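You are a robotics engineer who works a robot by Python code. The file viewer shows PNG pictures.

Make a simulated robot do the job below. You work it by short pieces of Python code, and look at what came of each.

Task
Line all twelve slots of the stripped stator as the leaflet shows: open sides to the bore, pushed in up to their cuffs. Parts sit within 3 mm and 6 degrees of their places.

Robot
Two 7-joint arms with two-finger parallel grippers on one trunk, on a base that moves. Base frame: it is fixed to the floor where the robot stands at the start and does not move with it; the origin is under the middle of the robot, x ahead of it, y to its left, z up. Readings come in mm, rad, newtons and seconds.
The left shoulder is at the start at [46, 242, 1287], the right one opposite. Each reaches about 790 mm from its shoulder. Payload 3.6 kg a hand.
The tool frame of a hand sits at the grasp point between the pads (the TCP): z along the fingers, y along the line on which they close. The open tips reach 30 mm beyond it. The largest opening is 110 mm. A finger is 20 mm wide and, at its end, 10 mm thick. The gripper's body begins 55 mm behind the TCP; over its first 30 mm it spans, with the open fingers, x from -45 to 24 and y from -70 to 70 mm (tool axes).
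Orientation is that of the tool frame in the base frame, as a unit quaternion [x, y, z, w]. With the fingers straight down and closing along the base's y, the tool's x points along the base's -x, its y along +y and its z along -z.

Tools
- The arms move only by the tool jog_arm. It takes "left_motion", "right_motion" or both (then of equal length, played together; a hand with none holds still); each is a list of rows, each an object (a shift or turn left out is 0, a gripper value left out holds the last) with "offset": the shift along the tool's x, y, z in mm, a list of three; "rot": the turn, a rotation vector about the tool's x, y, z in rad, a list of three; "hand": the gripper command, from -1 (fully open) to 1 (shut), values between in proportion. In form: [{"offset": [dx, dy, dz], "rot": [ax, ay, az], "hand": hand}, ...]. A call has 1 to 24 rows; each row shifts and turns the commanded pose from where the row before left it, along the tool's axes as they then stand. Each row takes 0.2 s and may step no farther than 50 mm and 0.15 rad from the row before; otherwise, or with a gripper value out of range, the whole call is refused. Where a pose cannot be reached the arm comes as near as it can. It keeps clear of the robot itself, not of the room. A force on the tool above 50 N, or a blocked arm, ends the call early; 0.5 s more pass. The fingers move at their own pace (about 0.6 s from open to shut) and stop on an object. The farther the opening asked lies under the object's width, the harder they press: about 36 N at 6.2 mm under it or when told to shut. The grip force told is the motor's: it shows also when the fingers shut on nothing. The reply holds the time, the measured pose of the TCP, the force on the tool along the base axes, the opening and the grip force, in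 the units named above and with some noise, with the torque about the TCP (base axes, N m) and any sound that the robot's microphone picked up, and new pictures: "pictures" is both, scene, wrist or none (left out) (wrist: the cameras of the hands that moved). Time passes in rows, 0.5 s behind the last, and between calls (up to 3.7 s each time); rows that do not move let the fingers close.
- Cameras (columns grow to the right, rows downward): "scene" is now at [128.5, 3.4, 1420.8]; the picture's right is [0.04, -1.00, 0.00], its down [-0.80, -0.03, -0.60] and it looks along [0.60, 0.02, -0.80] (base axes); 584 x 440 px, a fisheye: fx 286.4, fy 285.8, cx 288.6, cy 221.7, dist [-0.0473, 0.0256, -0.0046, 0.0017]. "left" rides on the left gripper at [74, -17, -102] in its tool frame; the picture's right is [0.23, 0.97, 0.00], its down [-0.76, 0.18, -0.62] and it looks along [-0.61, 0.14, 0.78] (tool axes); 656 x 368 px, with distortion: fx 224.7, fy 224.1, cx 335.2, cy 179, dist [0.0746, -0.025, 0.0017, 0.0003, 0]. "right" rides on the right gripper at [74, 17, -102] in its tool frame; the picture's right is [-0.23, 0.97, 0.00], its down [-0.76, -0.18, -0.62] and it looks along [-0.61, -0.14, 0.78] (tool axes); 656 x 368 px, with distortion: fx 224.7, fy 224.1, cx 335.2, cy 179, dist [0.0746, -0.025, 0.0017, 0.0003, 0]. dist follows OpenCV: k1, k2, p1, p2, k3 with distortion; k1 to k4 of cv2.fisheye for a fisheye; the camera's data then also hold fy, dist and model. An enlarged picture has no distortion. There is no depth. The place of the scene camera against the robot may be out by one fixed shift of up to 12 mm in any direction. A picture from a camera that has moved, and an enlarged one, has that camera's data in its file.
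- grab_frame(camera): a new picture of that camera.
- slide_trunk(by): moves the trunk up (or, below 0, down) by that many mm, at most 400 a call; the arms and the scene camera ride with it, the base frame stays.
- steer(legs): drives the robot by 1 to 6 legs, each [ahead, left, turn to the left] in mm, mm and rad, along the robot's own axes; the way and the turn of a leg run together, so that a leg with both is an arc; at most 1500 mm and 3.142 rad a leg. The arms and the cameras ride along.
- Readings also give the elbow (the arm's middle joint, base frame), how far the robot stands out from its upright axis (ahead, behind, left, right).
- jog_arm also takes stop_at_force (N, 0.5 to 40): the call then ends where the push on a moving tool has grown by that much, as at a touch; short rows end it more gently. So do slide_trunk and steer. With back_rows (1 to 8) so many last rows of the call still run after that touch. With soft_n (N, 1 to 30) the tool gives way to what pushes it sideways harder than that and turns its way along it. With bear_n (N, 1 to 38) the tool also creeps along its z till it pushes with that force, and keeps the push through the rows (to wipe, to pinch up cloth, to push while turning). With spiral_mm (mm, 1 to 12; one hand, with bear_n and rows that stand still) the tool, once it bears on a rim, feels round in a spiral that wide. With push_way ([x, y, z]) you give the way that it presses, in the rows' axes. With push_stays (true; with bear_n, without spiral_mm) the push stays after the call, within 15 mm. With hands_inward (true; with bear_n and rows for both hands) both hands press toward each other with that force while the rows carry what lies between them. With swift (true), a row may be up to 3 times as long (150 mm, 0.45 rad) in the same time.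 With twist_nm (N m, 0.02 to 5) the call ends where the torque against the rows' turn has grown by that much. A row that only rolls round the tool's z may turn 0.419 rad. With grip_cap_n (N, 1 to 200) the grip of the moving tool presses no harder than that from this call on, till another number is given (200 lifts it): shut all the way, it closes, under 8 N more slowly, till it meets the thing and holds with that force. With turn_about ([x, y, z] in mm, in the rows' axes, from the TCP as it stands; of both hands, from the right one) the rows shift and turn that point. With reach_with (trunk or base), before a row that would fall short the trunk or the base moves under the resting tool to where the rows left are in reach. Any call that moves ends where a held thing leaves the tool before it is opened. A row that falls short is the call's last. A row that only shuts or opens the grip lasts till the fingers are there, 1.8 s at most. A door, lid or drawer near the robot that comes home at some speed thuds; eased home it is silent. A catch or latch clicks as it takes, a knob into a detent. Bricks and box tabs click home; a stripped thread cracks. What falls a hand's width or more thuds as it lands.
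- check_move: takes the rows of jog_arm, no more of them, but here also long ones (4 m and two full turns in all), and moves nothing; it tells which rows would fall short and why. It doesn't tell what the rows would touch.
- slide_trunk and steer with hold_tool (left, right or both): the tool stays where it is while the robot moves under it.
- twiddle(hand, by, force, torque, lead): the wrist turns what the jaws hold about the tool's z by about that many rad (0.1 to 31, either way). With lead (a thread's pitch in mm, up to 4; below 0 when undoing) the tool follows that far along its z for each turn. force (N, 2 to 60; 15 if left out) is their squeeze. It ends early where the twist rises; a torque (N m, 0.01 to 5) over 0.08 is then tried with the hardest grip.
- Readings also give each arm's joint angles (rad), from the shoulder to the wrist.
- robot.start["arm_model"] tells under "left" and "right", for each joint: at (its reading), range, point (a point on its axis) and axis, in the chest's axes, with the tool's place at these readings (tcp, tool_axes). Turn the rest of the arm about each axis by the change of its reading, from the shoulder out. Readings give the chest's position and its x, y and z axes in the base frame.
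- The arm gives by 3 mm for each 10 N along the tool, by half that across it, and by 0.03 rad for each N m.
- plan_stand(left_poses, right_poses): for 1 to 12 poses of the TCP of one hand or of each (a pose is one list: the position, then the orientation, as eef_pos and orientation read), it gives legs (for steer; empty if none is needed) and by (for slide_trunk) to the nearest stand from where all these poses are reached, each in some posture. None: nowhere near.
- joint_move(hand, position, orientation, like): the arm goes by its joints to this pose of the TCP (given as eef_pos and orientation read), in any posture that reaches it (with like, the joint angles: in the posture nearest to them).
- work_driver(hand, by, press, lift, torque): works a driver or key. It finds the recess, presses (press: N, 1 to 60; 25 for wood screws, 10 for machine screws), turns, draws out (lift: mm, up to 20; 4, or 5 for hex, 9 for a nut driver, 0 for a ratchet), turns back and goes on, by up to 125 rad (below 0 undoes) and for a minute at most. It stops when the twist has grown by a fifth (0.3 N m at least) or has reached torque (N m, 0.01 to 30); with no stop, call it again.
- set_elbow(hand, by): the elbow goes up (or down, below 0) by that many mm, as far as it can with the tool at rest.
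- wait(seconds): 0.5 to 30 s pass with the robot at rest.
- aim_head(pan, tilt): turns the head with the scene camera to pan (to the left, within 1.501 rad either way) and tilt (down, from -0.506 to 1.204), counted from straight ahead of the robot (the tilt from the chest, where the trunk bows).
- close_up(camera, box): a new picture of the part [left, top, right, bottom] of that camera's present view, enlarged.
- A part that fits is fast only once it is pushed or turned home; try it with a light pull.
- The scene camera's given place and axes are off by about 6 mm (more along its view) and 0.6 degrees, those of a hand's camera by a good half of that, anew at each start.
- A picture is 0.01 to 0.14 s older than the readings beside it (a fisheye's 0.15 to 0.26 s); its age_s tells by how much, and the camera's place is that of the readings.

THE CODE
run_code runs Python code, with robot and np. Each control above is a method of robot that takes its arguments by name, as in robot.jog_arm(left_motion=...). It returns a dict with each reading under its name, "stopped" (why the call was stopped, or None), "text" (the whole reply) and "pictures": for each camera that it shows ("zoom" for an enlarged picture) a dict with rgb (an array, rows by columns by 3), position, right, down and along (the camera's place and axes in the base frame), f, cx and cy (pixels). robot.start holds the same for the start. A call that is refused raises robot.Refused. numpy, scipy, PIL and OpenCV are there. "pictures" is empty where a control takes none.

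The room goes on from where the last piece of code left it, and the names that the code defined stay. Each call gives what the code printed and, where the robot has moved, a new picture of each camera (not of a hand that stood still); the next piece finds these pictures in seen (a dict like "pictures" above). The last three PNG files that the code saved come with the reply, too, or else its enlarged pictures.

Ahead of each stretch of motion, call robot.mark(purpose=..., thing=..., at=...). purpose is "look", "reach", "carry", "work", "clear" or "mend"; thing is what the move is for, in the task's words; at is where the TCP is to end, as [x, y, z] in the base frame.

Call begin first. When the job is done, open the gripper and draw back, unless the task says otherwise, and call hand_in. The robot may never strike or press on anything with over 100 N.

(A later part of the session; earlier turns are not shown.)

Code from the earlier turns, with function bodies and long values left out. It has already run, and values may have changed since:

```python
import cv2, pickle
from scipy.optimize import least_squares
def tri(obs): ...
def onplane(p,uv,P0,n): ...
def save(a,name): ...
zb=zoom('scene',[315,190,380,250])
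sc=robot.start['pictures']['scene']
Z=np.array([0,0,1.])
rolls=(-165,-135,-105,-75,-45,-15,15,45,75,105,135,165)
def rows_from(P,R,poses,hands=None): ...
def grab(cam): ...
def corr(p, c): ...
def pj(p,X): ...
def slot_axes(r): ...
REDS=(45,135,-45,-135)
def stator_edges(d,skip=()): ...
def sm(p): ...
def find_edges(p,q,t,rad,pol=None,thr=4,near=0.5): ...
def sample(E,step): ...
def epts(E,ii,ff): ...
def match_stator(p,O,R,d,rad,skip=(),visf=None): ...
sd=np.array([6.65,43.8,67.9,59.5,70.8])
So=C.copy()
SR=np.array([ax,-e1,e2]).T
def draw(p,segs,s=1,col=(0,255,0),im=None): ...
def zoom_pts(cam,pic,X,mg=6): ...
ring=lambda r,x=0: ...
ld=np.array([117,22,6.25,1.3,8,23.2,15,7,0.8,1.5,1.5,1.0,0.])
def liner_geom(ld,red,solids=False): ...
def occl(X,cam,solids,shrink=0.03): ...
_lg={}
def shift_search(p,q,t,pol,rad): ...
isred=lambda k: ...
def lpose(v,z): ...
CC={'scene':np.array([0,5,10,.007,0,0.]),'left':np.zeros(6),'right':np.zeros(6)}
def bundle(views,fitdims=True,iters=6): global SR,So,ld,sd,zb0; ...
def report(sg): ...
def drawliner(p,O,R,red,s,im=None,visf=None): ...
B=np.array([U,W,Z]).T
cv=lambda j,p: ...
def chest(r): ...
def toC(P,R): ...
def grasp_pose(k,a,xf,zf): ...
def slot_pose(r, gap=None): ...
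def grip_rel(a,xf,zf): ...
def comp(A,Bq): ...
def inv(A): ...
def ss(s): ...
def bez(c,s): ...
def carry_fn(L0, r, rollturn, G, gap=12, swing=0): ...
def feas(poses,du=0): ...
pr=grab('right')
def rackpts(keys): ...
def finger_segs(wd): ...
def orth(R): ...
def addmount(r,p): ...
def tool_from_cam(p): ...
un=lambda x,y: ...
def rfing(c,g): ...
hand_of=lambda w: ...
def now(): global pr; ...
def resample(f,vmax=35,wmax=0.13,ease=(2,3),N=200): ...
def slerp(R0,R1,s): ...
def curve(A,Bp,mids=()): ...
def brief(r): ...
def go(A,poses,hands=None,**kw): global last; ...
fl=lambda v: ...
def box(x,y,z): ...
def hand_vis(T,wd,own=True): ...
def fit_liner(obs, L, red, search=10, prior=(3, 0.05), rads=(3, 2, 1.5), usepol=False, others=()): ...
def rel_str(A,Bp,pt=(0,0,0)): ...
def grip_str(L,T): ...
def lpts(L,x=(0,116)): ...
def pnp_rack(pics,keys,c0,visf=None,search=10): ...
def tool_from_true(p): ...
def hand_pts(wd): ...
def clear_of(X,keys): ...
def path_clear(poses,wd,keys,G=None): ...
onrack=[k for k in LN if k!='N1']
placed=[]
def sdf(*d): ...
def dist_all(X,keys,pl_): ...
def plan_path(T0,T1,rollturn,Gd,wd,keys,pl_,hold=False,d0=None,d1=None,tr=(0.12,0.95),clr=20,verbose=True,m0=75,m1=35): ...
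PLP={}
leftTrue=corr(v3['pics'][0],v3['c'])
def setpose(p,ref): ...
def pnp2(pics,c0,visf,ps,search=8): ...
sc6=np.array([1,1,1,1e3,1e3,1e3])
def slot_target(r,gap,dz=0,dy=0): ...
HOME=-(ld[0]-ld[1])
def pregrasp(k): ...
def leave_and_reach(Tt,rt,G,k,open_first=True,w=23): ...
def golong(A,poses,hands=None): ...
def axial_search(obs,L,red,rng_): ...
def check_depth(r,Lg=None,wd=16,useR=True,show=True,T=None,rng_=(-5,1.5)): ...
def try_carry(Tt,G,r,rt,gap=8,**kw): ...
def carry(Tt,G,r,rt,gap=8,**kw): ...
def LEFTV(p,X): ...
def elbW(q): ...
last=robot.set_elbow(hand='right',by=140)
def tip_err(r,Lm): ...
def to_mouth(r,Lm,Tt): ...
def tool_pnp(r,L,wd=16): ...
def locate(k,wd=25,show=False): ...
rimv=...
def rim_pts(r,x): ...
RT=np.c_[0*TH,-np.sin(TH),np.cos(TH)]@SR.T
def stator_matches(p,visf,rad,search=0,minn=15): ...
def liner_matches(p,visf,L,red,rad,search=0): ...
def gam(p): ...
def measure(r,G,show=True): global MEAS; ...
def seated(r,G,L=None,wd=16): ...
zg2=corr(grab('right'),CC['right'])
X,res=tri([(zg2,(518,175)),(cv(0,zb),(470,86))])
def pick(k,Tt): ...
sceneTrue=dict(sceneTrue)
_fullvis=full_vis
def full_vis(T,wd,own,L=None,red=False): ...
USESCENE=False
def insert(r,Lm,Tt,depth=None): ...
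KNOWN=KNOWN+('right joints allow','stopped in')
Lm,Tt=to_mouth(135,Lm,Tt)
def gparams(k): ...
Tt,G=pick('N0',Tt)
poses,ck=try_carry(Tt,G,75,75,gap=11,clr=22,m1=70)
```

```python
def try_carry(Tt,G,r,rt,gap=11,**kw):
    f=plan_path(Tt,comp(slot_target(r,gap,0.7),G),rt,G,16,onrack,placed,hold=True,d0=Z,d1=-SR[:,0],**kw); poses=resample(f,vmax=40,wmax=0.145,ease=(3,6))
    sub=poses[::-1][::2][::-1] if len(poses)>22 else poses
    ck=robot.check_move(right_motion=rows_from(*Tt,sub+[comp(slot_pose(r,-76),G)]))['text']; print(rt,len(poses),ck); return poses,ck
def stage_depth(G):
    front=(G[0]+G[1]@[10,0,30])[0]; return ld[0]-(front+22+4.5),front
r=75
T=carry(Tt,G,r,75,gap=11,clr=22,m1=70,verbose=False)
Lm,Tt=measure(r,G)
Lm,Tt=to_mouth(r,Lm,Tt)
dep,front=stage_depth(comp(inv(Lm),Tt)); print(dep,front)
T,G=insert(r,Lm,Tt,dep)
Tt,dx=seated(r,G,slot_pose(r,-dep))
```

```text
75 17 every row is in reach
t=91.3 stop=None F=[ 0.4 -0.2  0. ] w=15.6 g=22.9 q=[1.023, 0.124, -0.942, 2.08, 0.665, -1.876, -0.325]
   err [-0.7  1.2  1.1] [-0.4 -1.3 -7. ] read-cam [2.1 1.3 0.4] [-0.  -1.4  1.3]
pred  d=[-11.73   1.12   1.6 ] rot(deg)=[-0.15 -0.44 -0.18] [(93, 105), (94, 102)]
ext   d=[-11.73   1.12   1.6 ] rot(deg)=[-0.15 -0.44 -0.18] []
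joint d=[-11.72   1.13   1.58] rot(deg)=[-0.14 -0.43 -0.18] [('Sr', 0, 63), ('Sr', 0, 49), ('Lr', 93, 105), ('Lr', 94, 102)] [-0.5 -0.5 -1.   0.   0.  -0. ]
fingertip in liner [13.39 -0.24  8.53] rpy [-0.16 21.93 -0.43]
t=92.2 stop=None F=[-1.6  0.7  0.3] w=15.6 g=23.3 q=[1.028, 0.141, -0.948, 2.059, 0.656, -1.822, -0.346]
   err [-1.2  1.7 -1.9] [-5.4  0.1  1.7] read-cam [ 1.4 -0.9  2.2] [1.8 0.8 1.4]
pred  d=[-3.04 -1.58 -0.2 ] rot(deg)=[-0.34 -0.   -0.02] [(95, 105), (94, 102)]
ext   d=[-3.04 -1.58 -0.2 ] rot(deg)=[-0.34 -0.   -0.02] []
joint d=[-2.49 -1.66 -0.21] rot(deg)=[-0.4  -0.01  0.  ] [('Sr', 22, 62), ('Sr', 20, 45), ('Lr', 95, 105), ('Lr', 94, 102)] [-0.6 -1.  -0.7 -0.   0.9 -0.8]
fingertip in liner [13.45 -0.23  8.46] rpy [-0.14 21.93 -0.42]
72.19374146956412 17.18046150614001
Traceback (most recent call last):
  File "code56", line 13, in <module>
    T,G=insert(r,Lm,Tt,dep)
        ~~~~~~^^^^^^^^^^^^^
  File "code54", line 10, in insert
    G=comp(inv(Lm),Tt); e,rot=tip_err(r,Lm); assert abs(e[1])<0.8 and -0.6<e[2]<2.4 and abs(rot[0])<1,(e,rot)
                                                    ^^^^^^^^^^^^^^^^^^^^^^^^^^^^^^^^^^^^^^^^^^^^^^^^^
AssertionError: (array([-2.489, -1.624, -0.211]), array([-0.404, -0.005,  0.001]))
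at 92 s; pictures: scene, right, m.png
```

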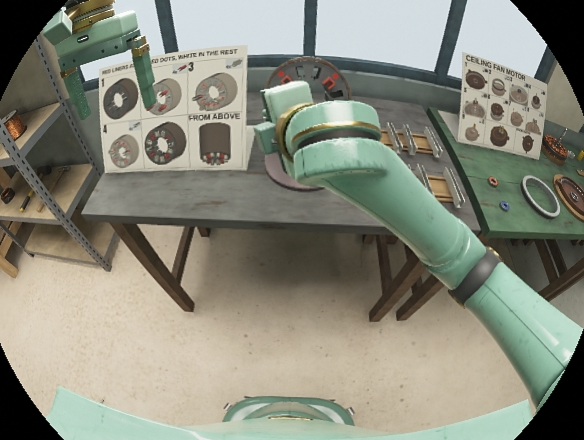

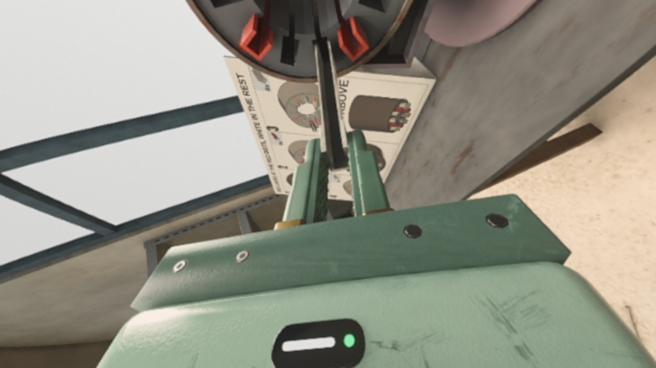

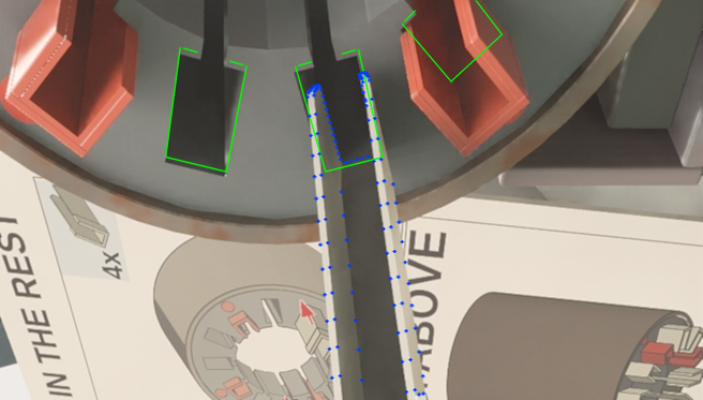

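```python
_se=stator_edges; HN=2.35; _sec={}
def stator_edges(d,skip=()):
    key=(d.tobytes(),HN)
    if key not in _sec:
        E,N,ID=[list(a) for a in _se(d)]
        for r_ in rolls:
            y,o=slot_axes(r_)
            for s in (1,-1): E.append(np.array([s*HN*y-o*39.9,s*HN*y-o*44.2]));N.append(s*y);ID.append(r_)
        _sec[key]=(np.array(E),np.array(N),np.array(ID))
    return _sec[key]
for p in rimv[:3]+[rimv[5]]:
    E,N,ID=stator_edges(sd); ii,ff,e,n=match_stator(p,So,SR,sd,3); k=ii>=60; X=epts(E,ii,ff)@SR.T+So
    dn=((pj(p,X+N[ii]@SR.T)-pj(p,X))*n).sum(1); off=((e-pj(p,X))*n).sum(1)/dn; print('neck offset',np.median(off[k]).round(2),k.sum(),np.median(off[~k]).round(2))
HN+=float(np.median(off[k]))
def feat_samples(p,T,wd,own,L,red):
    # returns X (world), tangents, polarity, weights of all fixed features on the stator
    vf=full_vis(T,wd,own,L,red); E,N,ID=stator_edges(sd); ii,ff=sample(E,1.2); keep=~np.isin(ID[ii],placed)|(ii>=60); ii,ff=ii[keep],ff[keep]
    Xs=[epts(E,ii,ff)@SR.T+So]; Ts=[(E[ii,1]-E[ii,0])@SR.T]; Ns=[N[ii]@SR.T]; Ws=[np.ones(len(ii))]; Vs=[vf(p,Xs[0])]
    X=rim_pts(82.7,-2.9); Xs.append(X);Ts.append(RT);Ns.append(0*RT);Ws.append(np.full(len(X),0.25));Vs.append(vf(p,X))
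    for r_ in list(placed):
        Lq=PLP.get(r_,slot_pose(r_)); E2,N2,sol=_lg.setdefault((ld.tobytes(),r_ in REDS),liner_geom(ld,r_ in REDS,True)); ii,ff=sample(E2,2.5); Xl=epts(E2,ii,ff)
        k=(Xl[:,0]<21)&~occl(Xl,Lq[1].T@(p['position']-Lq[0]),sol); ii,Xl=ii[k],Xl[k]; X=Xl@Lq[1].T+Lq[0]
        placed.remove(r_)
        try: Vs.append(vf(p,X))
        finally: placed.append(r_)
        Xs.append(X);Ts.append((E2[ii,1]-E2[ii,0])@Lq[1].T);Ns.append(0*X);Ws.append(np.full(len(X),0.3 if r_ in PLP else 0.15))
    X,Tn,Nn,Wg,V=[np.concatenate(a) for a in (Xs,Ts,Ns,Ws,Vs)]; q=pj(p,X); h,w=p['rgb'].shape[:2]
    k=V&(q[:,0]>6)&(q[:,0]<w-7)&(q[:,1]>6)&(q[:,1]<h-7)&((X-p['position'])@p['along']>0); X,Tn,Nn,Wg,q=X[k],Tn[k],Nn[k],Wg[k],q[k]
    t=pj(p,X+Tn*0.01)-q; t/=np.linalg.norm(t,axis=1)[:,None]; nn=pj(p,X+Nn*0.1)-q
    return X,q,t,np.sign(-t[:,1]*nn[:,0]+t[:,0]*nn[:,1]),Wg
def pnp3(pics,c0,T,wd,own,L,red,ps,search=18):
    c=np.array(c0,float)
    for p in pics: sm(p)
    for it,rad in enumerate((5,4,2.5)):
        D_=[]
        for p0 in (pics[:1] if it==0 else pics):
            p=corr(p0,c); X,q,t,pol,Wg=feat_samples(p,T,wd,own,L,red)
            if len(X)<10: continue
            if it==0: q=q+shift_search(p,q,t,pol,search)[0]
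            e,n,ok,b=find_edges(p,q,t,rad,pol,thr=3); D_.append((p0,X[ok],e[ok],n[ok],Wg[ok],int((Wg==1).sum())))
        f=lambda c: np.concatenate([((pj(corr(p0,c),X)-e)*n).sum(1)*Wg for p0,X,e,n,Wg,_ in D_]+[(c-c0)[:3]/ps[0]*0.5,(c-c0)[3:]/ps[1]*0.5])
        o=least_squares(f,c,x_scale=[1,1,1,.002,.002,.002],loss='soft_l1',f_scale=0.5); c=o.x
    Wg=np.concatenate([d[4] for d in D_]); res=np.abs(o.fun[:-6]/Wg)
    return c,(int((res[Wg==1]<0.7).sum()),sum(d[5] for d in D_),float(np.median(res[Wg<1]).round(1)))
def measure(r,G,show=True):
    global MEAS
    red=r in REDS; T=now(); O,R=slot_pose(r,0); c0=CC['right']+[-0.5,-0.8,-1.5,0,0,0]; Tt=tool_from_true(corr(pr,c0)); L=comp(Tt,inv(G)); tip=(ld[0],0,11.5)
    near=np.array([[116,y,z] for y in (-60,60) for z in (-15,40)])@R.T+O
    zr_=[gam(z) for z in (zoom_pts('right',pr,near,2),zoom_pts('right',pr,lpts(L,(0,50)),4),zoom_pts('right',pr,lpts(L,(50,135)),4))]
    fv=lambda own:(lambda p,X,f=full_vis(Tt,16,own): f(p,X)&((X-So)@SR[:,0]<-0.5))
    L,i1=fit_liner([(corr(z,c0),fv(True)) for z in zr_[1:]],L,red,prior=(1,0.02)); G=comp(inv(L),Tt); print('pred ',rel_str((O,R),L,tip),i1,grip_str(L,Tt))
    cr,ir=pnp3([zr_[0],zr_[2]],c0,Tt,16,True,L,red,(1.0,0.001)); Tt=tool_from_true(corr(pr,cr)); L=comp(Tt,inv(G)); print('right',rel_str((O,R),L,tip),ir,((cr-CC['right'])*sc6).round(1))
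    ext=[]
    if fv(False)(leftTrue,lpts(L,(30,50,70,90,105,115))).mean()>0.3:
        p=setpose(grab('left'),leftTrue); zz=[gam(setpose(z,leftTrue)) for z in (zoom_pts('left',p,ring(72)@SR.T+So,2),zoom_pts('left',p,lpts(L,(15,125)),4))]
        cl,il=pnp3(zz,np.zeros(6),Tt,16,False,L,red,(0.2,0.0004),search=3); ext=[corr(zz[1],cl)]
        Lb,i2=fit_liner([(corr(z,cr),fv(True)) for z in zr_[1:]]+[(ext[0],fv(False))],L,red,search=6); print('both ',rel_str((O,R),Lb,tip),i2,il,(cl*sc6).round(1))
        if i2[-1][0]>0.55*i2[-1][1] and len(i2)==3: L=Lb; Tt=comp(L,G)
    if show:
        p=corr(zr_[2],cr); E=stator_edges(sd); E=E[0][np.abs((E[2]-r+180)%360-180)<35]@SR.T+So
        ims=[drawliner(p,*L,red,1,draw(p,E),visf=fv(True))]+[drawliner(z,*L,red,1,draw(z,E),visf=fv(False)) for z in ext]
        save(np.hstack(ims),'m.png')
    assert ir[0]>0.4*ir[1] and ir[0]>25 and all(a>0.5*b for a,b in i1),'poor fit'
    return L,Tt
Lm,Tt=measure(r,G)
```

```text
neck offset 0.07 40 0.02
neck offset 0.04 45 0.01
neck offset 0.01 38 -0.04
neck offset 0.05 41 0.01
pred  d=[-3.01 -1.67  0.37] rot(deg)=[-0.34 -0.02 -0.01] [(98, 108), (92, 99)] fingertip in liner [13.43 -0.22  8.48] rpy [-0.13 21.94 -0.43]
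right d=[-2.35 -2.2   0.78] rot(deg)=[-0.47  0.07 -0.16] (168, 183, 1.5) [-1.  -1.8 -1.7 -0.8  3.5  1.3]
both  d=[-2.07 -2.18  0.59] rot(deg)=[-0.5  -0.04 -0.17] [(98, 108), (91, 99), (34, 59)] (238, 252, 1.3) [ 0.2  0.2  0.1  0.3  0.2 -0.2]
at 92 s; pictures: m.png
```

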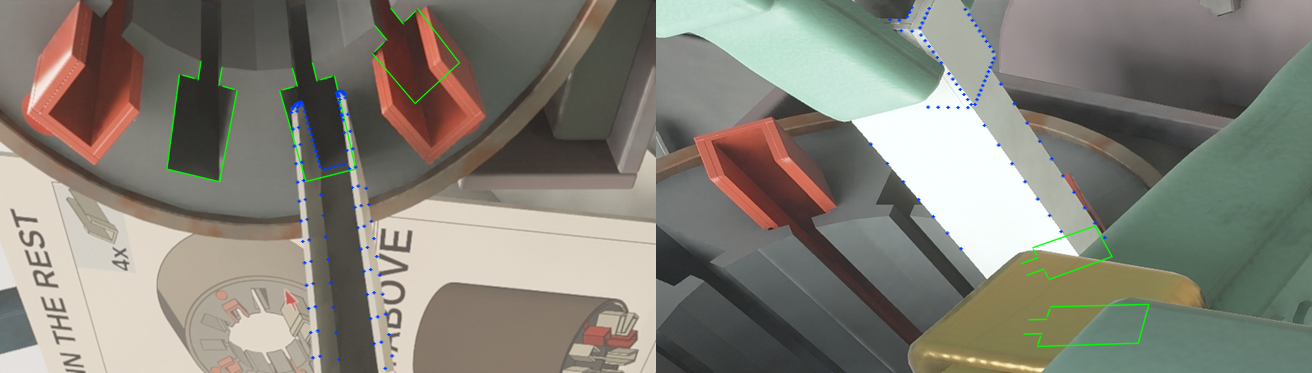

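```python
def to_mouth(r,Lm,Tt,g1=2.5):
    G=comp(inv(Lm),Tt); g0=-tip_err(r,Lm)[0][0]; g1=min(g1,g0)
    poses=[comp(slot_target(r,g,0.7),G) for g in (((g0+g1)/2,g1) if g0-g1>2 else (g1,))]
    robot.mark(purpose='carry',thing='white liner',at=fl(poses[-1][0]))
    go(Tt,poses,stop_at_force=5); return measure(r,G)
def tool_pnp(r,L,wd=16):
    T=now(); O,R=slot_pose(r); red=r in REDS; c0=CC['right']+[-0.5,-0.8,-1.5,0,0,0]
    zz=[gam(zoom_pts('right',pr,np.array([[22,y,z] for y in ys for z in (-10,70)])@R.T+O,2)) for ys in ((-75,75),(-70,0),(0,70))]
    cr,ir=pnp3(zz,c0,T,wd,True,L,red,(1.5,0.002),search=16); print('pnp',((cr-CC['right'])*sc6).round(1),ir); assert ir[0]>0.35*ir[1]
    return tool_from_true(corr(zz[0],cr)),cr
Lm,Tt=to_mouth(r,Lm,Tt,1.8)
dep,front=stage_depth(comp(inv(Lm),Tt)); print(dep,front)
T,G=insert(r,Lm,Tt,dep)
Tt,dx=seated(r,G,slot_pose(r,-dep))
```

```text
t=92.8 stop=None F=[ 0.  -0.4  0. ] w=15.6 g=22.8 q=[1.028, 0.147, -0.946, 2.059, 0.646, -1.801, -0.347]
   err [1.1 1.6 0. ] [ 8.8 -6.1  4. ] read-cam [-1.1 -0.3  1.6] [-2.4  0.9 -0.8]
pred  d=[-0.85  1.99  0.35] rot(deg)=[0.39 0.28 0.43] [(96, 108), (91, 99)] fingertip in liner [13.41 -0.25  8.52] rpy [-0.13 21.95 -0.42]
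right d=[-1.48  0.14  1.16] rot(deg)=[0.21 0.37 0.1 ] (158, 172, 1.4) [-0.4 -1.  -2.8 -0.2  5.7  3.6]
both  d=[-1.17  0.17  1.  ] rot(deg)=[0.21 0.22 0.08] [(91, 108), (90, 98), (34, 58)] (235, 255, 1.2) [ 0.1  0.1 -0.   0.4  0.1 -0.2]
72.22440376838016 17.14979920732397
t=96.6 stop=None F=[-0.7  1.1 -1.5] w=15.6 g=23.0 q=[1.101, 0.175, -0.97, 1.794, 0.579, -1.477, -0.478]
   err [-0.5  3.   0.2] [ 3.2 -1.9  5. ] read-cam [ 1.4 -1.   2. ] [-0.5  1.1  0.7]
force in slot axes [ 0.317 -1.098 -1.626] d=[-22.27   0.89  -2.92] rot(deg)=[0.08 0.3  0.19]
pnp [-0.3 -1.3 -2.6  4.  -0.5 -0.7] (452, 502, 1.3)
from hand pose d=[-21.89   0.57   0.26] rot(deg)=[0.06 0.06 0.19]
at 97 s; pictures: scene, right, m.png, s.png
```

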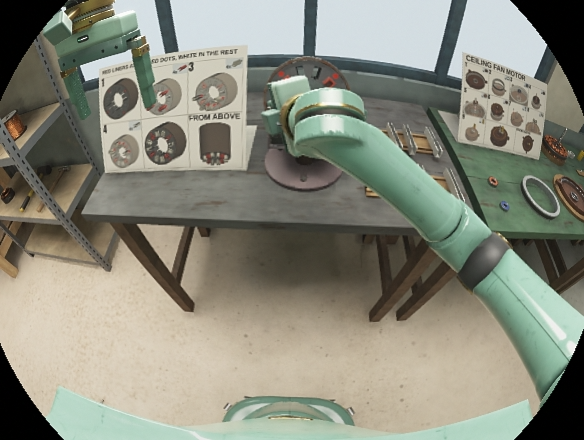

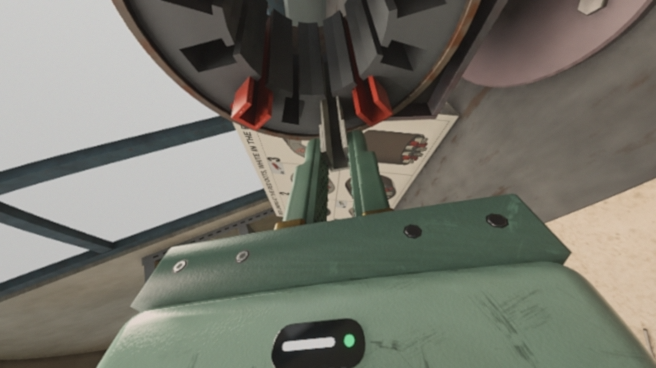

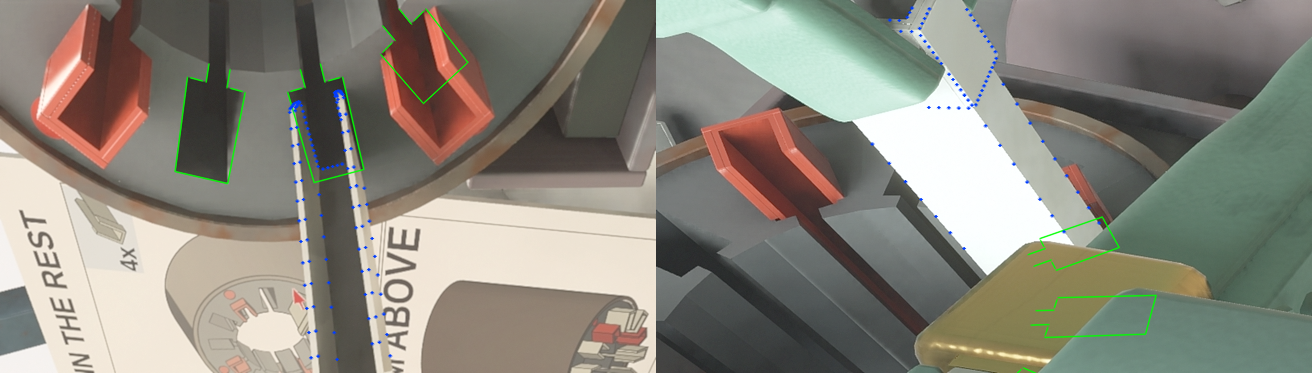

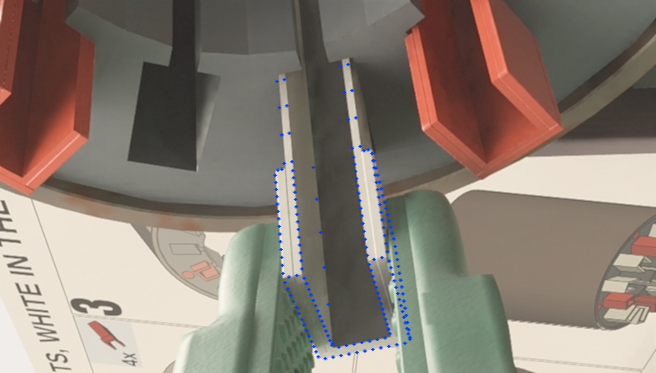

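```python
def push_home(r,Tt,G,dx):
    O,R=slot_pose(r); front=stage_depth(G)[1]
    Gq=(G[0]-np.array([front,0,4.]),G[1]); at=lambda x: comp((O+R[:,0]*x,R),Gq)
    back=at(dx-4.5); mid=(Tt[0]-R[:,0]*9,Tt[1])
    robot.mark(purpose='reach',thing="end of the white liner's cuff",at=fl(back[0]))
    go(Tt,[Tt,mid,back,back],[hand_of(24),None,None,hand_of(5)]); assert last['stopped'] is None and last['right_width']<8
    robot.mark(purpose='work',thing='push white liner in up to its cuff',at=fl(at(0)[0]))
    go(back,[at(x) for x in (dx+1,-3,0,2,3.5,5)],stop_at_force=6); print('force',np.array(last['right_force'])@R)
    Tt,cr=tool_pnp(r,(O,R),5); e=comp(inv(at(0)),Tt); d=R.T@(Tt[0]-at(0)[0]); print('finger at',d.round(2))
    z=corr(gam(zoom_pts('right',pr,lpts((O,R),(0,22)),8)),cr); save(drawliner(z,O,R,False,1,visf=lambda p,X:(X-So)@SR[:,0]<0.1),'s.png')
    return Tt,Gq,d[0]
Tt,Gq,dx=push_home(r,Tt,G,dx)
```

```text
t=98.6 stop=None F=[ 0.4  0.3 -0.5] w=5.0 g=0.1 q=[1.077, 0.154, -0.969, 1.862, 0.585, -1.576, -0.431]
   err [-1.3  3.2 -1.6] [ 1.2 -0.3  1.1] read-cam [2.5 0.4 1.9] [-0.9 -0.1 -2. ]
t=100.9 stop=stopped in row 6 (right hand): the force on the tool changed by as much as was asked; the commanded pose now lies on the row's line, as far along as the tool got F=[-2.3 -0.6  1.1] w=5.0 g=0.0 q=[1.103, 0.159, -0.977, 1.766, 0.564, -1.463, -0.478]
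   err [-5.7  0.8  1.3] [ 2.3 -0.2  1.3] read-cam [0.3 2.5 2. ] [-1.6  1.9 -0.7]
force [-2.585  0.312 -0.285]
pnp [ 0.1 -0.6 -0.4 -1.3 -0.2  0.2] (427, 485, 1.3)
finger at [-0.6  -0.7  -0.41]
at 101 s; pictures: scene, right, s.png
```

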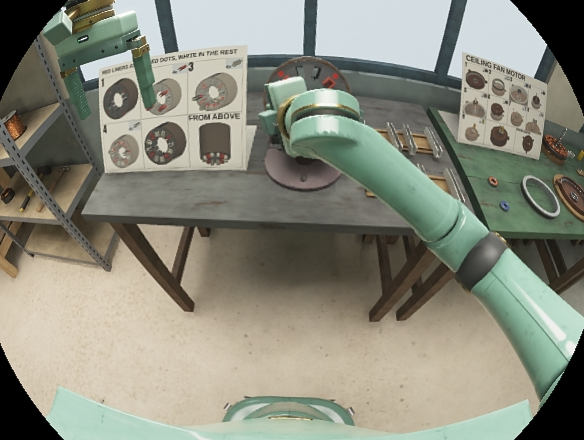

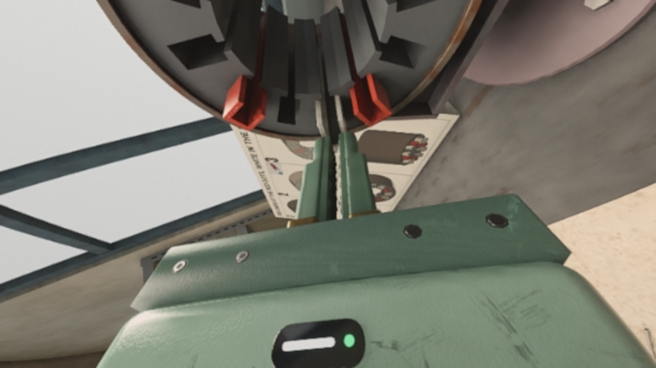

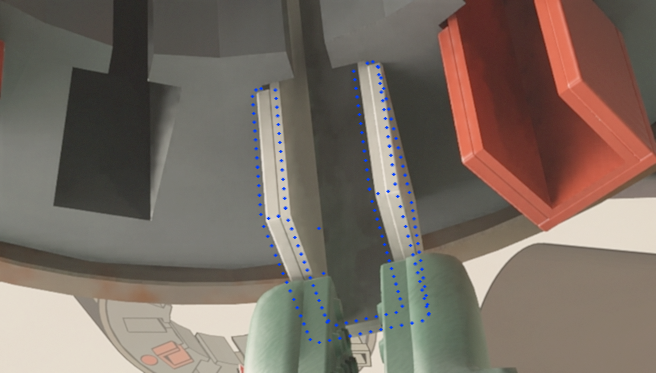

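```python
def white_cycle(k,r,rt,prev_rt,Tt,Gq,**kw):
    leave_and_reach(Tt,prev_rt,Gq,k,open_first=False,w=25)
    Tt=locate(k)
    Tt,G=pick(k,Tt); ST.update(Tt=Tt,G=G,stage='picked')
    carry(Tt,G,r,rt,gap=11,clr=22,m1=70,**kw); ST.update(stage='carried')
    return white_finish(r,G)
def white_finish(r,G):
    Lm,Tt=measure(r,G)
    Lm,Tt=to_mouth(r,Lm,Tt); ST.update(Tt=Tt,Lm=Lm,stage='mouth')
    e,rot=tip_err(r,Lm)
    if not(abs(e[1])<0.8 and -0.6<e[2]<2.4): Lm,Tt=to_mouth(r,Lm,Tt,1.5); ST.update(Tt=Tt,Lm=Lm)
    dep,front=stage_depth(comp(inv(Lm),Tt))
    T,G=insert(r,Lm,Tt,dep); ST.update(G=G,stage='inserted'); assert last['stopped'] is None
    Tt,dx=seated(r,G,slot_pose(r,-dep)); assert abs(dx+ld[0]-ld[1]-dep)<4
    Tt,Gq,dx=push_home(r,Tt,G,dx); ST.update(Tt=Tt,Gq=Gq,stage='pushed'); assert dx>-1.5
    placed.append(r); return Tt,Gq
ST={}
placed.append(75)
Tt,Gq=white_cycle('N2',15,15,75,Tt,Gq)
```

```text
path len 351.0 straight 334.0 swing 0.0 wrist 320.0 424.0 
 stator [  1.  14.  22.  34.  34.  31.  33.  47.  54.  62.  77.  97. 117. 135. 148.] 0.7 
 rack [157. 161. 159. 152. 143. 132. 122. 114.  97.  88.  79.  55.  38.  28.  18.] 11.7
15 every row is in reach
t=104.4 stop=None F=[ 0.4  0.9 -0.1] w=24.9 g=0.1 q=[0.939, 0.993, -1.351, 2.131, 0.127, -1.37, -1.166]
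   err [ 0.2  2.2 -0. ] [4.  1.4 0.2] read-cam [1.9 1.4 1.3] [-2.1  0.6  2.7]
locate N2 [ 0.  -0.6 -0.7  0.6  0.3 -2.8] 0.11 269 fingertip in liner [-4.61  2.04 39.47] rpy [ 0.14 22.03  0.19]
t=106.5 stop=None F=[ 0.4  0.  -0.7] w=15.8 g=22.3 q=[0.948, 0.939, -1.396, 1.99, 0.052, -1.293, -1.14]
   err [ 1.  -0.4  0.3] [-4.7  2.8 -9. ] read-cam [1.4 1.7 1.4] [-3.  -0.3  0.7]
[(88, 106), (89, 102)] fingertip in liner [14.77 -0.2   7.44] rpy [ 0.22 22.23 -0.04]
path len 355.0 straight 309.0 swing -0.14 wrist 302.0 376.0 
 stator [135. 132. 130. 115.  99.  79.  60.  43.  25.  25.  28.  22.  23.  25.  10.] 7.4 
 rack [ -1.  22.  40.  56.  68.  78.  87.  95. 105. 118. 132. 138. 142. 144. 142.] -1.3
15 14 every row is in reach
t=109.6 stop=None F=[-0.5  0.   0.3] w=15.8 g=22.2 q=[1.004, 0.021, -0.881, 2.016, 1.033, -2.496, -1.004]
   err [ 1.8  1.3 -1.3] [-5.2 -2.1 -9.1] read-cam [ 0.8 -0.4  2. ] [-1.1  0.7 -2. ]
pred  d=[-8.79 -0.15  2.18] rot(deg)=[-0.09 -0.27 -0.61] [(101, 108), (93, 97)] fingertip in liner [14.75 -0.15  7.44] rpy [ 0.21 22.23  0.03]
right d=[-9.24 -1.46  1.66] rot(deg)=[-0.16  0.18 -0.75] (139, 150, 1.3) [-0.1 -1.8 -2.3 -7.   3.5  2.5]
both  d=[-9.02 -1.43  1.48] rot(deg)=[-0.17  0.13 -0.75] [(99, 108), (92, 97), (63, 125)] (286, 303, 1.2) [0.1 0.3 0.1 0.2 0.2 0.2]
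t=110.4 stop=None F=[-0.3 -0.2 -0.3] w=15.8 g=22.0 q=[1.019, 0.052, -0.902, 2.007, 1.004, -2.409, -1.038]
   err [-2.2  1.3 -1.6] [ 1.9 -8.4  4.1] read-cam [2.1 0.5 0.1] [-1.8 -0.8 -0.1]
pred  d=[-4.    1.63  0.89] rot(deg)=[ 0.02 -0.4   0.37] [(102, 108), (92, 97)] fingertip in liner [14.74 -0.16  7.44] rpy [ 0.21 22.23  0.03]
right d=[-3.34  0.63 -0.36] rot(deg)=[-0.02  0.02  0.31] (138, 147, 1.3) [ 0.  -2.3 -1.  -6.8  2.5  1.6]
both  d=[-3.11  0.66 -0.52] rot(deg)=[-0.03 -0.05  0.3 ] [(100, 108), (91, 97), (51, 111)] (301, 315, 1.2) [0.2 0.3 0.  0.5 0.1 0.1]
t=114.2 stop=None F=[-0.1  1.6  2.1] w=15.8 g=22.9 q=[1.133, 0.12, -0.967, 1.742, 0.86, -1.988, -1.243]
   err [ 0.3  0.2 -1.3] [ 1.6 -6.2  0.1] read-cam [0.8 1.1 2.2] [-2.5 -1.  -3.2]
force in slot axes [-0.213  2.018  1.692] d=[-22.12  -0.06  -1.01] rot(deg)=[ 0.08 -0.34  0.13]
pnp [ 0.4 -0.9 -1.  -0.5 -0.8 -0.3] (313, 356, 1.2)
from hand pose d=[-21.96  -0.58   0.28] rot(deg)=[ 0.12 -0.32  0.17]
t=116.2 stop=None F=[-0.9 -0.1  0.3] w=5.1 g=0.1 q=[1.098, 0.108, -0.953, 1.826, 0.902, -2.11, -1.176]
   err [-1.5  1.2 -1.6] [0.7 0.6 0.6] read-cam [2.8 0.7 0.6] [-2.   1.3 -1.6]
t=118.4 stop=stopped in row 5 (right hand): the force on the tool changed by as much as was asked; the commanded pose now lies on the row's line, as far along as the tool got F=[-4.  -1.7  1.8] w=5.1 g=0.2 q=[1.134, 0.117, -0.974, 1.724, 0.859, -1.974, -1.246]
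   err [-6.   1.2  0.7] [ 0.7  1.7 -0.5] read-cam [0.7 0.6 1.7] [-2.   0.2 -0.5]
force [-4.7    0.067  0.19 ]
pnp [ 0.8 -1.2 -1.  -1.4 -0.7 -0.6] (311, 342, 1.1)
finger at [-0.59 -0.27 -0.48]
at 118 s; pictures: scene, right, g.png, m.png, s.png
```

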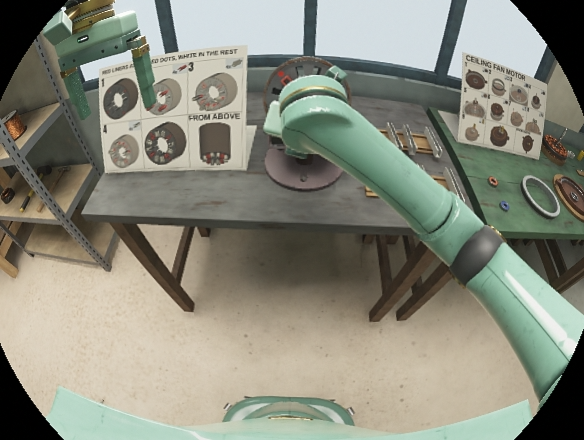

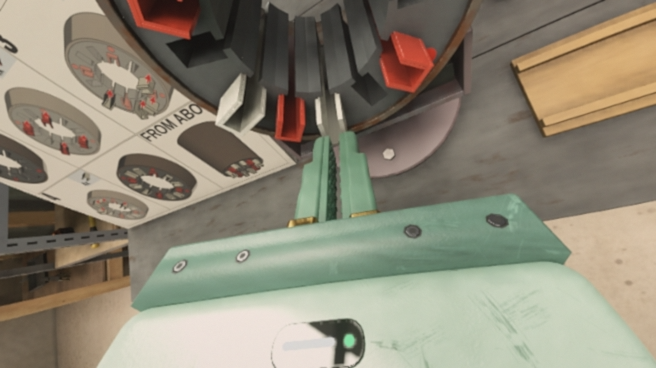

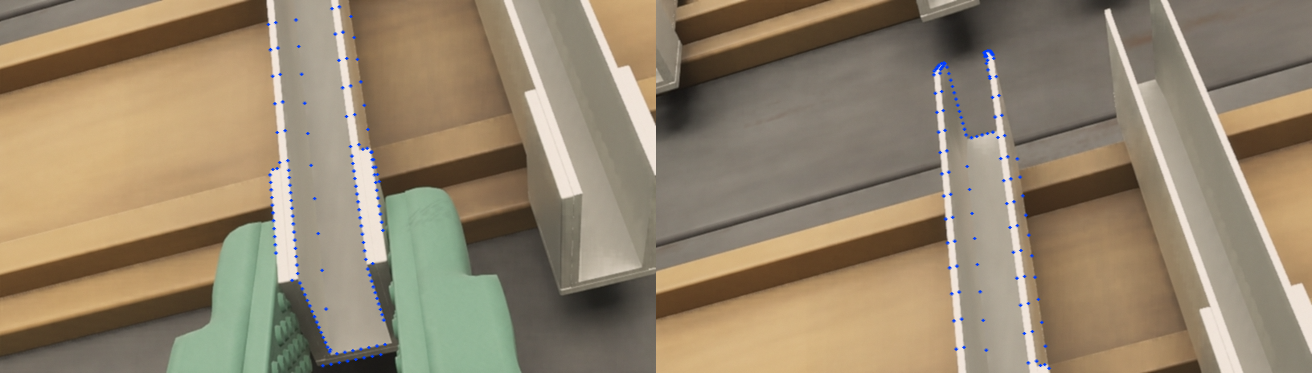

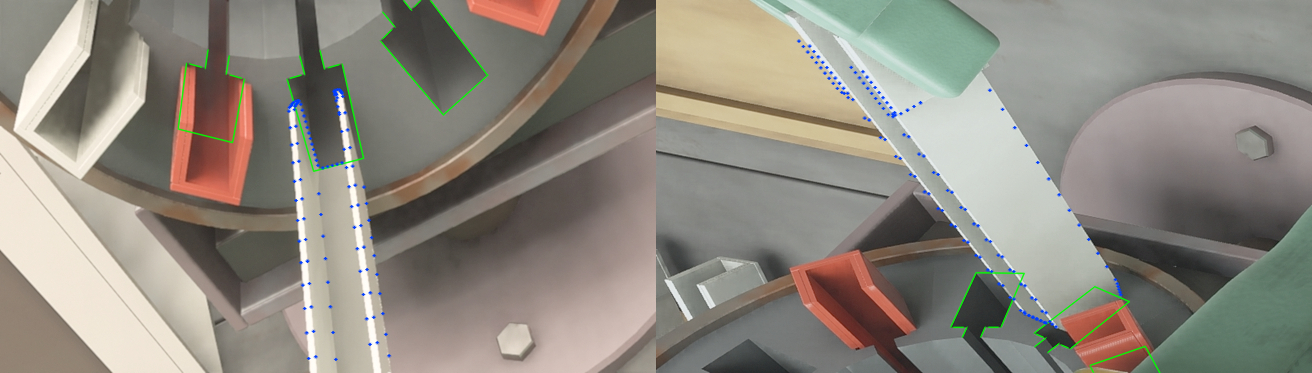

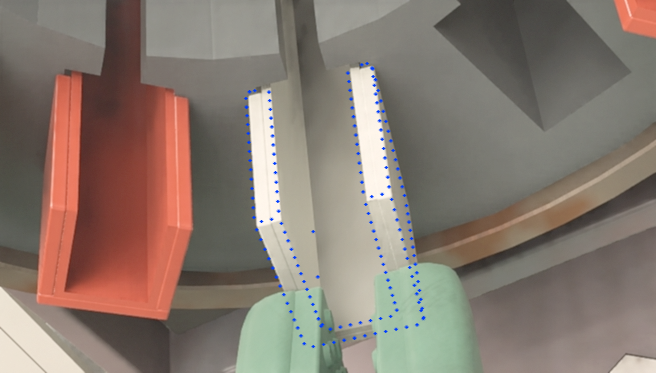

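```python
p=rimv[-1]; X=rim_pts(82.7,-2.9); q=pj(p,X); t=pj(p,X+RT*0.01)-q; t/=np.linalg.norm(t,axis=1)[:,None]; e,n,ok,b=find_edges(p,q,t,4,None)
dn=((pj(p,rim_pts(83.7,-2.9))-q)*n).sum(1); print('rim offset',(((e-q)*n).sum(1)/dn)[ok].round(2))
leave_and_reach(Tt,15,Gq,'N3',open_first=False,w=25)
def survey_placed(show=True):
    global USESCENE
    T=now(); USESCENE=True; cams=[]
    try:
        for cam,ref in (('scene',sceneTrue),('left',leftTrue)):
            p=setpose(grab(cam),ref); z=gam(setpose(zoom_pts(cam,p,np.vstack([ring(76),ring(72,-24)])@SR.T+So,2),ref))
            c,il=pnp3([z],np.zeros(6),T,25,False,None,False,(0.2,0.0004),search=3); cams.append((cam,p,ref,c,corr(z,c))); print(cam,(c*sc6).round(1),il)
        for r_ in sorted(placed):
            red=r_ in REDS; placed.remove(r_)
            try:
                f=full_vis(T,25,False); vf=lambda p,X: f(p,X)&((X-So)@SR[:,0]<0.5); L=slot_pose(r_); obs=[]
                for cam,p,ref,c,_ in cams:
                    if vf(ref,lpts(L,(0,10,20))).mean()>0.25: obs.append((corr(gam(setpose(zoom_pts(cam,p,lpts(L,(0,22)),6),ref)),c),vf))
                res=[fit_liner(obs,(L[0]+L[1][:,0]*d_,L[1]),red,search=0,prior=(0.5,0.01),rads=(4,2.5,1.5)) for d_ in (0,-1.5,-3)]
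                Lb,inf=max(res,key=lambda a:sum(i[0]/i[1] for i in a[1])); print(r_,rel_str(L,Lb,(11,0,7)),inf)
                if len(inf)>1 and abs(comp(inv(L),Lb)[0][0])<0.7: PLP[r_]=Lb
            finally: placed.append(r_)
    finally: USESCENE=False
    if show:
        for i,cm in enumerate(cams): save(cv2.resize(cm[4]['rgb'],None,fx=1.5,fy=1.5,interpolation=cv2.INTER_CUBIC),f'v{i}.png')
survey_placed()
```

```text
rim offset [-0.12 -0.17 -0.17 -0.12 -0.12 -0.14 -0.12 -0.04 -0.12 -0.16 -0.14 -0.08 -0.12 -0.15 -0.12 -0.08 -0.15 -0.15 -0.09 -0.12 -0.03 -0.01 -0.03  0.04  0.07 -0.
 -0.04  0.03  0.   -0.04 -0.04  0.07]
path len 335.0 straight 317.0 swing 0.0 wrist 319.0 434.0 
 stator [  1.  14.  22.  30.  35.  44.  49.  55.  70.  89. 111. 134. 156. 174. 180.] 0.8 
 rack [136. 139. 138. 134. 128. 115. 102.  94.  87.  80.  72.  51.  35.  27.  18.] 11.7
12 every row is in reach
t=121.0 stop=None F=[ 0.2  0.1 -0.1] w=24.9 g=0.0 q=[0.7, 1.094, -1.059, 2.11, 0.054, -1.107, -1.356]
   err [-0.8  1.3  0.7] [-6.6  0.9  0.6] read-cam [ 1.4 -0.2  1. ] [-1.1  0.2  1.8]
scene [ 0.1  0.   0.1 -0.7  0.   0.4] (241, 350, 0.7)
left [-0.1  0.1 -0.  -0.  -0.2  0.1] (235, 240, 0.9)
-135 d=[-0.02  0.37  0.4 ] rot(deg)=[ 0.7  -0.04  1.01] [(48, 78), (47, 96)]
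-45 d=[ 0.31  0.46 -0.64] rot(deg)=[ 0.08 -0.23 -0.04] [(82, 97), (66, 97)]
15 d=[ 0.52 -0.22 -0.47] rot(deg)=[-0.05 -0.21 -0.06] [(88, 108), (51, 92)]
45 d=[ 0.53 -0.54 -0.45] rot(deg)=[-0.45 -0.31  0.04] [(64, 96), (27, 58)]
75 d=[-1.59 -0.3   0.06] rot(deg)=[ 0.1  -0.08 -0.15] [(82, 118)]
135 d=[-3.04 -0.18  0.32] rot(deg)=[-0.26  0.69 -0.15] [(71, 89)]
at 121 s; pictures: scene, right, v0.png, v1.png
```

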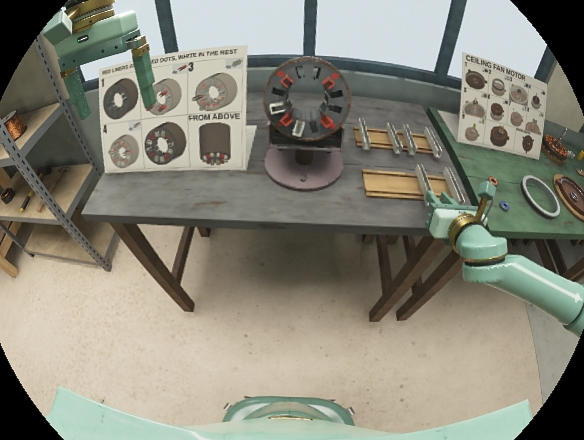

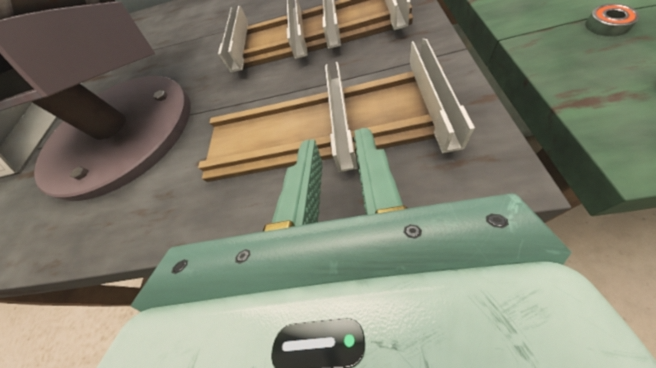

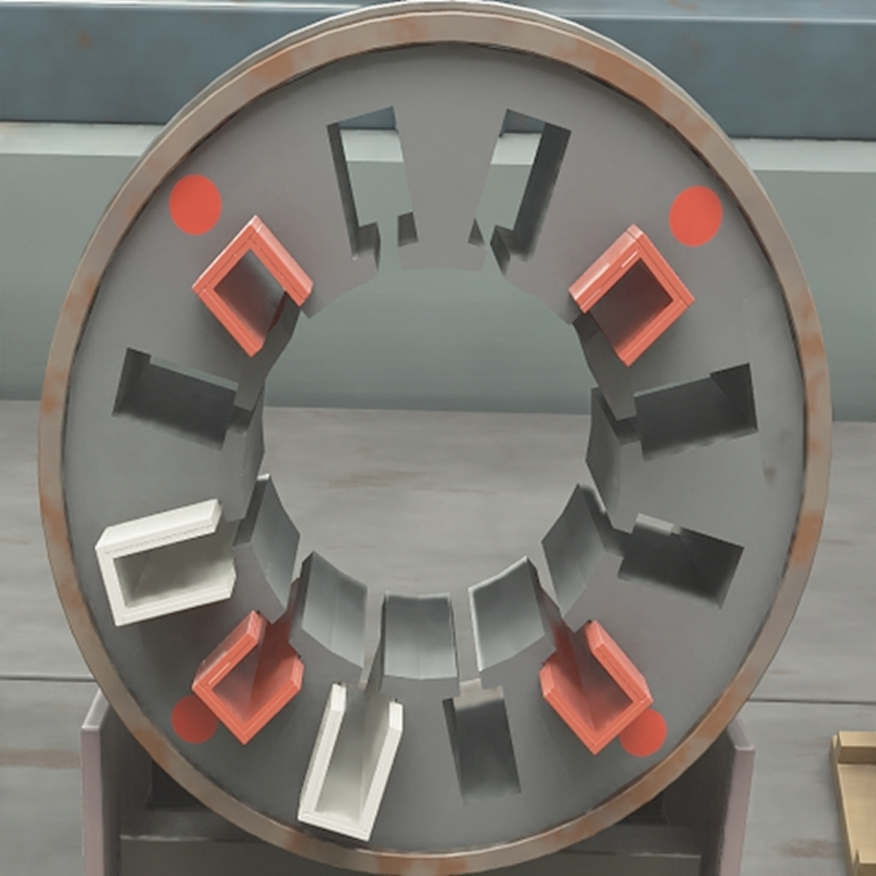

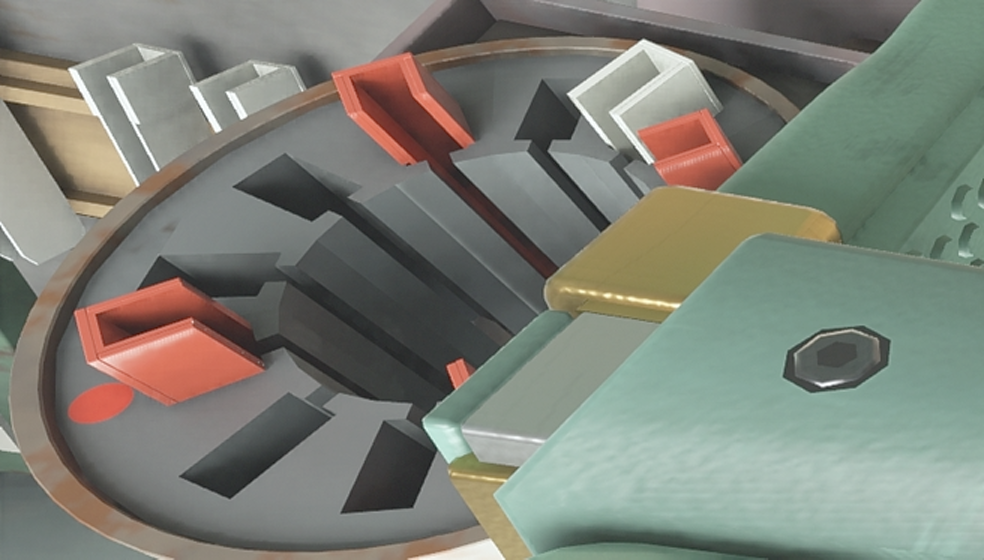

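```python
for r_ in rolls: PLP[r_]=slot_target(r_,None,-0.42*np.sign(np.cos(np.radians(r_))),-0.35*np.sign(np.sin(np.radians(r_))))
_pnp3=pnp3
def pnp3(pics,c0,T,wd,own,L,red,ps,search=18):
    if own: ps=(ps[0],ps[1]*0.4)
    return _pnp3(pics,c0,T,wd,own,L,red,ps,search)
def from_pregrasp(k,r,rt,**kw):
    Tt=locate(k)
    Tt,G=pick(k,Tt); ST.update(Tt=Tt,G=G,stage='picked')
    carry(Tt,G,r,rt,gap=11,clr=22,m1=70,**kw); ST.update(stage='carried')
    return white_finish(r,G)
Tt,Gq=from_pregrasp('N3',-15,-15)
```

```text
locate N3 [-0.3 -0.5 -1.1  1.4 -0.3 -0.2] 0.12 221 fingertip in liner [-5.78  1.36 40.58] rpy [-0.4  21.97 -0.11]
t=122.7 stop=None F=[0.  0.  0.1] w=15.4 g=16.8 q=[0.695, 1.018, -1.077, 1.962, -0.04, -1.007, -1.346]
   err [ 0.4 -0.8 -0.7] [ 3.9  1.8 -1.1] read-cam [1.1 1.8 0.4] [-0.7 -3.   1.4]
[(88, 107), (90, 104)] fingertip in liner [14.32 -0.16  6.65] rpy [-0.09 22.03  0.18]
path len 359.0 straight 319.0 swing -0.09 wrist 302.0 381.0 
 stator [167. 163. 156. 148. 132. 113.  91.  70.  48.  27.  22.  27.  18.  13.   6.] 6.5 
 rack [ -1.  21.  40.  54.  64.  71.  78.  84.  91. 101. 114. 128. 136. 141. 142.] -0.5
-15 14 every row is in reach
t=126.0 stop=None F=[-0.5 -0.1  0.4] w=15.5 g=22.9 q=[0.84, -0.162, -0.744, 1.995, 0.803, -2.714, -1.627]
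   err [-0.7 -0.9 -1.7] [ 0.5  1.7 -7.6] read-cam [1.4 1.6 1.7] [ 0.1 -1.8  1.2]
pred  d=[-11.02  -1.08   0.15] rot(deg)=[ 0.14  0.18 -0.34] [(95, 109), (85, 98)] fingertip in liner [14.26 -0.1   6.6 ] rpy [-0.05 22.05  0.17]
right d=[-10.54  -0.55   0.25] rot(deg)=[ 0.12  0.19 -0.3 ] (61, 82, 0.5) [-1.  -1.2 -1.3 -0.3 -0.1 -0.7]
both  d=[-10.18  -0.54   0.1 ] rot(deg)=[ 0.04  0.04 -0.33] [(92, 110), (85, 98), (135, 144)] (236, 241, 0.4) [ 0.1  0.2 -0.   0.3  0.2 -0.1]
t=126.7 stop=None F=[ 0.  -0.3  0.2] w=15.5 g=22.5 q=[0.864, -0.133, -0.75, 1.974, 0.812, -2.667, -1.637]
   err [-1.  -1.3 -1.8] [-0.1  1.4  0.6] read-cam [2.5 1.9 2.2] [-3.1 -1.2  1.2]
pred  d=[-2.79 -0.43  0.01] rot(deg)=[-0.03  0.07  0.06] [(99, 110), (86, 98)] fingertip in liner [14.24 -0.1   6.6 ] rpy [-0.04 22.05  0.17]
right d=[-2.67 -0.63  0.14] rot(deg)=[-0.05  0.09  0.1 ] (62, 85, 0.6) [-0.3 -1.1 -1.6 -0.4  0.1 -0.8]
both  d=[-2.37 -0.63  0.08] rot(deg)=[-0.15 -0.05  0.08] [(94, 110), (86, 98), (129, 138)] (232, 240, 0.4) [-0.1  0.3  0.1  0.8  0.3 -0.3]
t=130.4 stop=None F=[ 0.6 -2.8  1. ] w=15.5 g=22.2 q=[1.047, 0.009, -0.853, 1.709, 0.768, -2.253, -1.719]
   err [ 1.6  0.4 -0.4] [ 5.7  2.2 -3.7] read-cam [0.4 1.3 1.6] [-2.7 -0.8  1.5]
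force in slot axes [-0.862 -2.908 -0.001] d=[-20.86   0.43   0.18] rot(deg)=[ 0.38  0.15 -0.05]
pnp [-0.3  0.3 -1.2 -2.1 -0.1 -1.1] (211, 276, 0.5)
from hand pose d=[-21.94   0.69   0.94] rot(deg)=[0.36 0.25 0.03]
t=132.7 stop=None F=[ 0.4  0.  -0.1] w=4.8 g=0.1 q=[0.99, 0.0, -0.838, 1.81, 0.78, -2.358, -1.689]
   err [-0.6 -0.4 -0.7] [-1.5 -6.6  7.1] read-cam [1.3 1.8 0.5] [ 0.7  1.4 -2.3]
t=134.9 stop=stopped in row 6 (right hand): the force on the tool changed by as much as was asked; the commanded pose now lies on the row's line, as far along as the tool got F=[-2.1 -2.2  0.8] w=4.9 g=0.3 q=[1.047, 0.03, -0.871, 1.709, 0.756, -2.218, -1.73]
   err [-5.9 -0.8  2.3] [-0.4 -5.8  4.2] read-cam [1.2 1.4 1.5] [-0.4  0.5  0.5]
force [-2.902 -1.099 -0.508]
pnp [-0.8 -0.9  0.1 -1.8 -1.4 -1.2] (197, 260, 0.5)
finger at [-0.65  0.08  0.38]
at 135 s; pictures: scene, right, g.png, m.png, s.png
```

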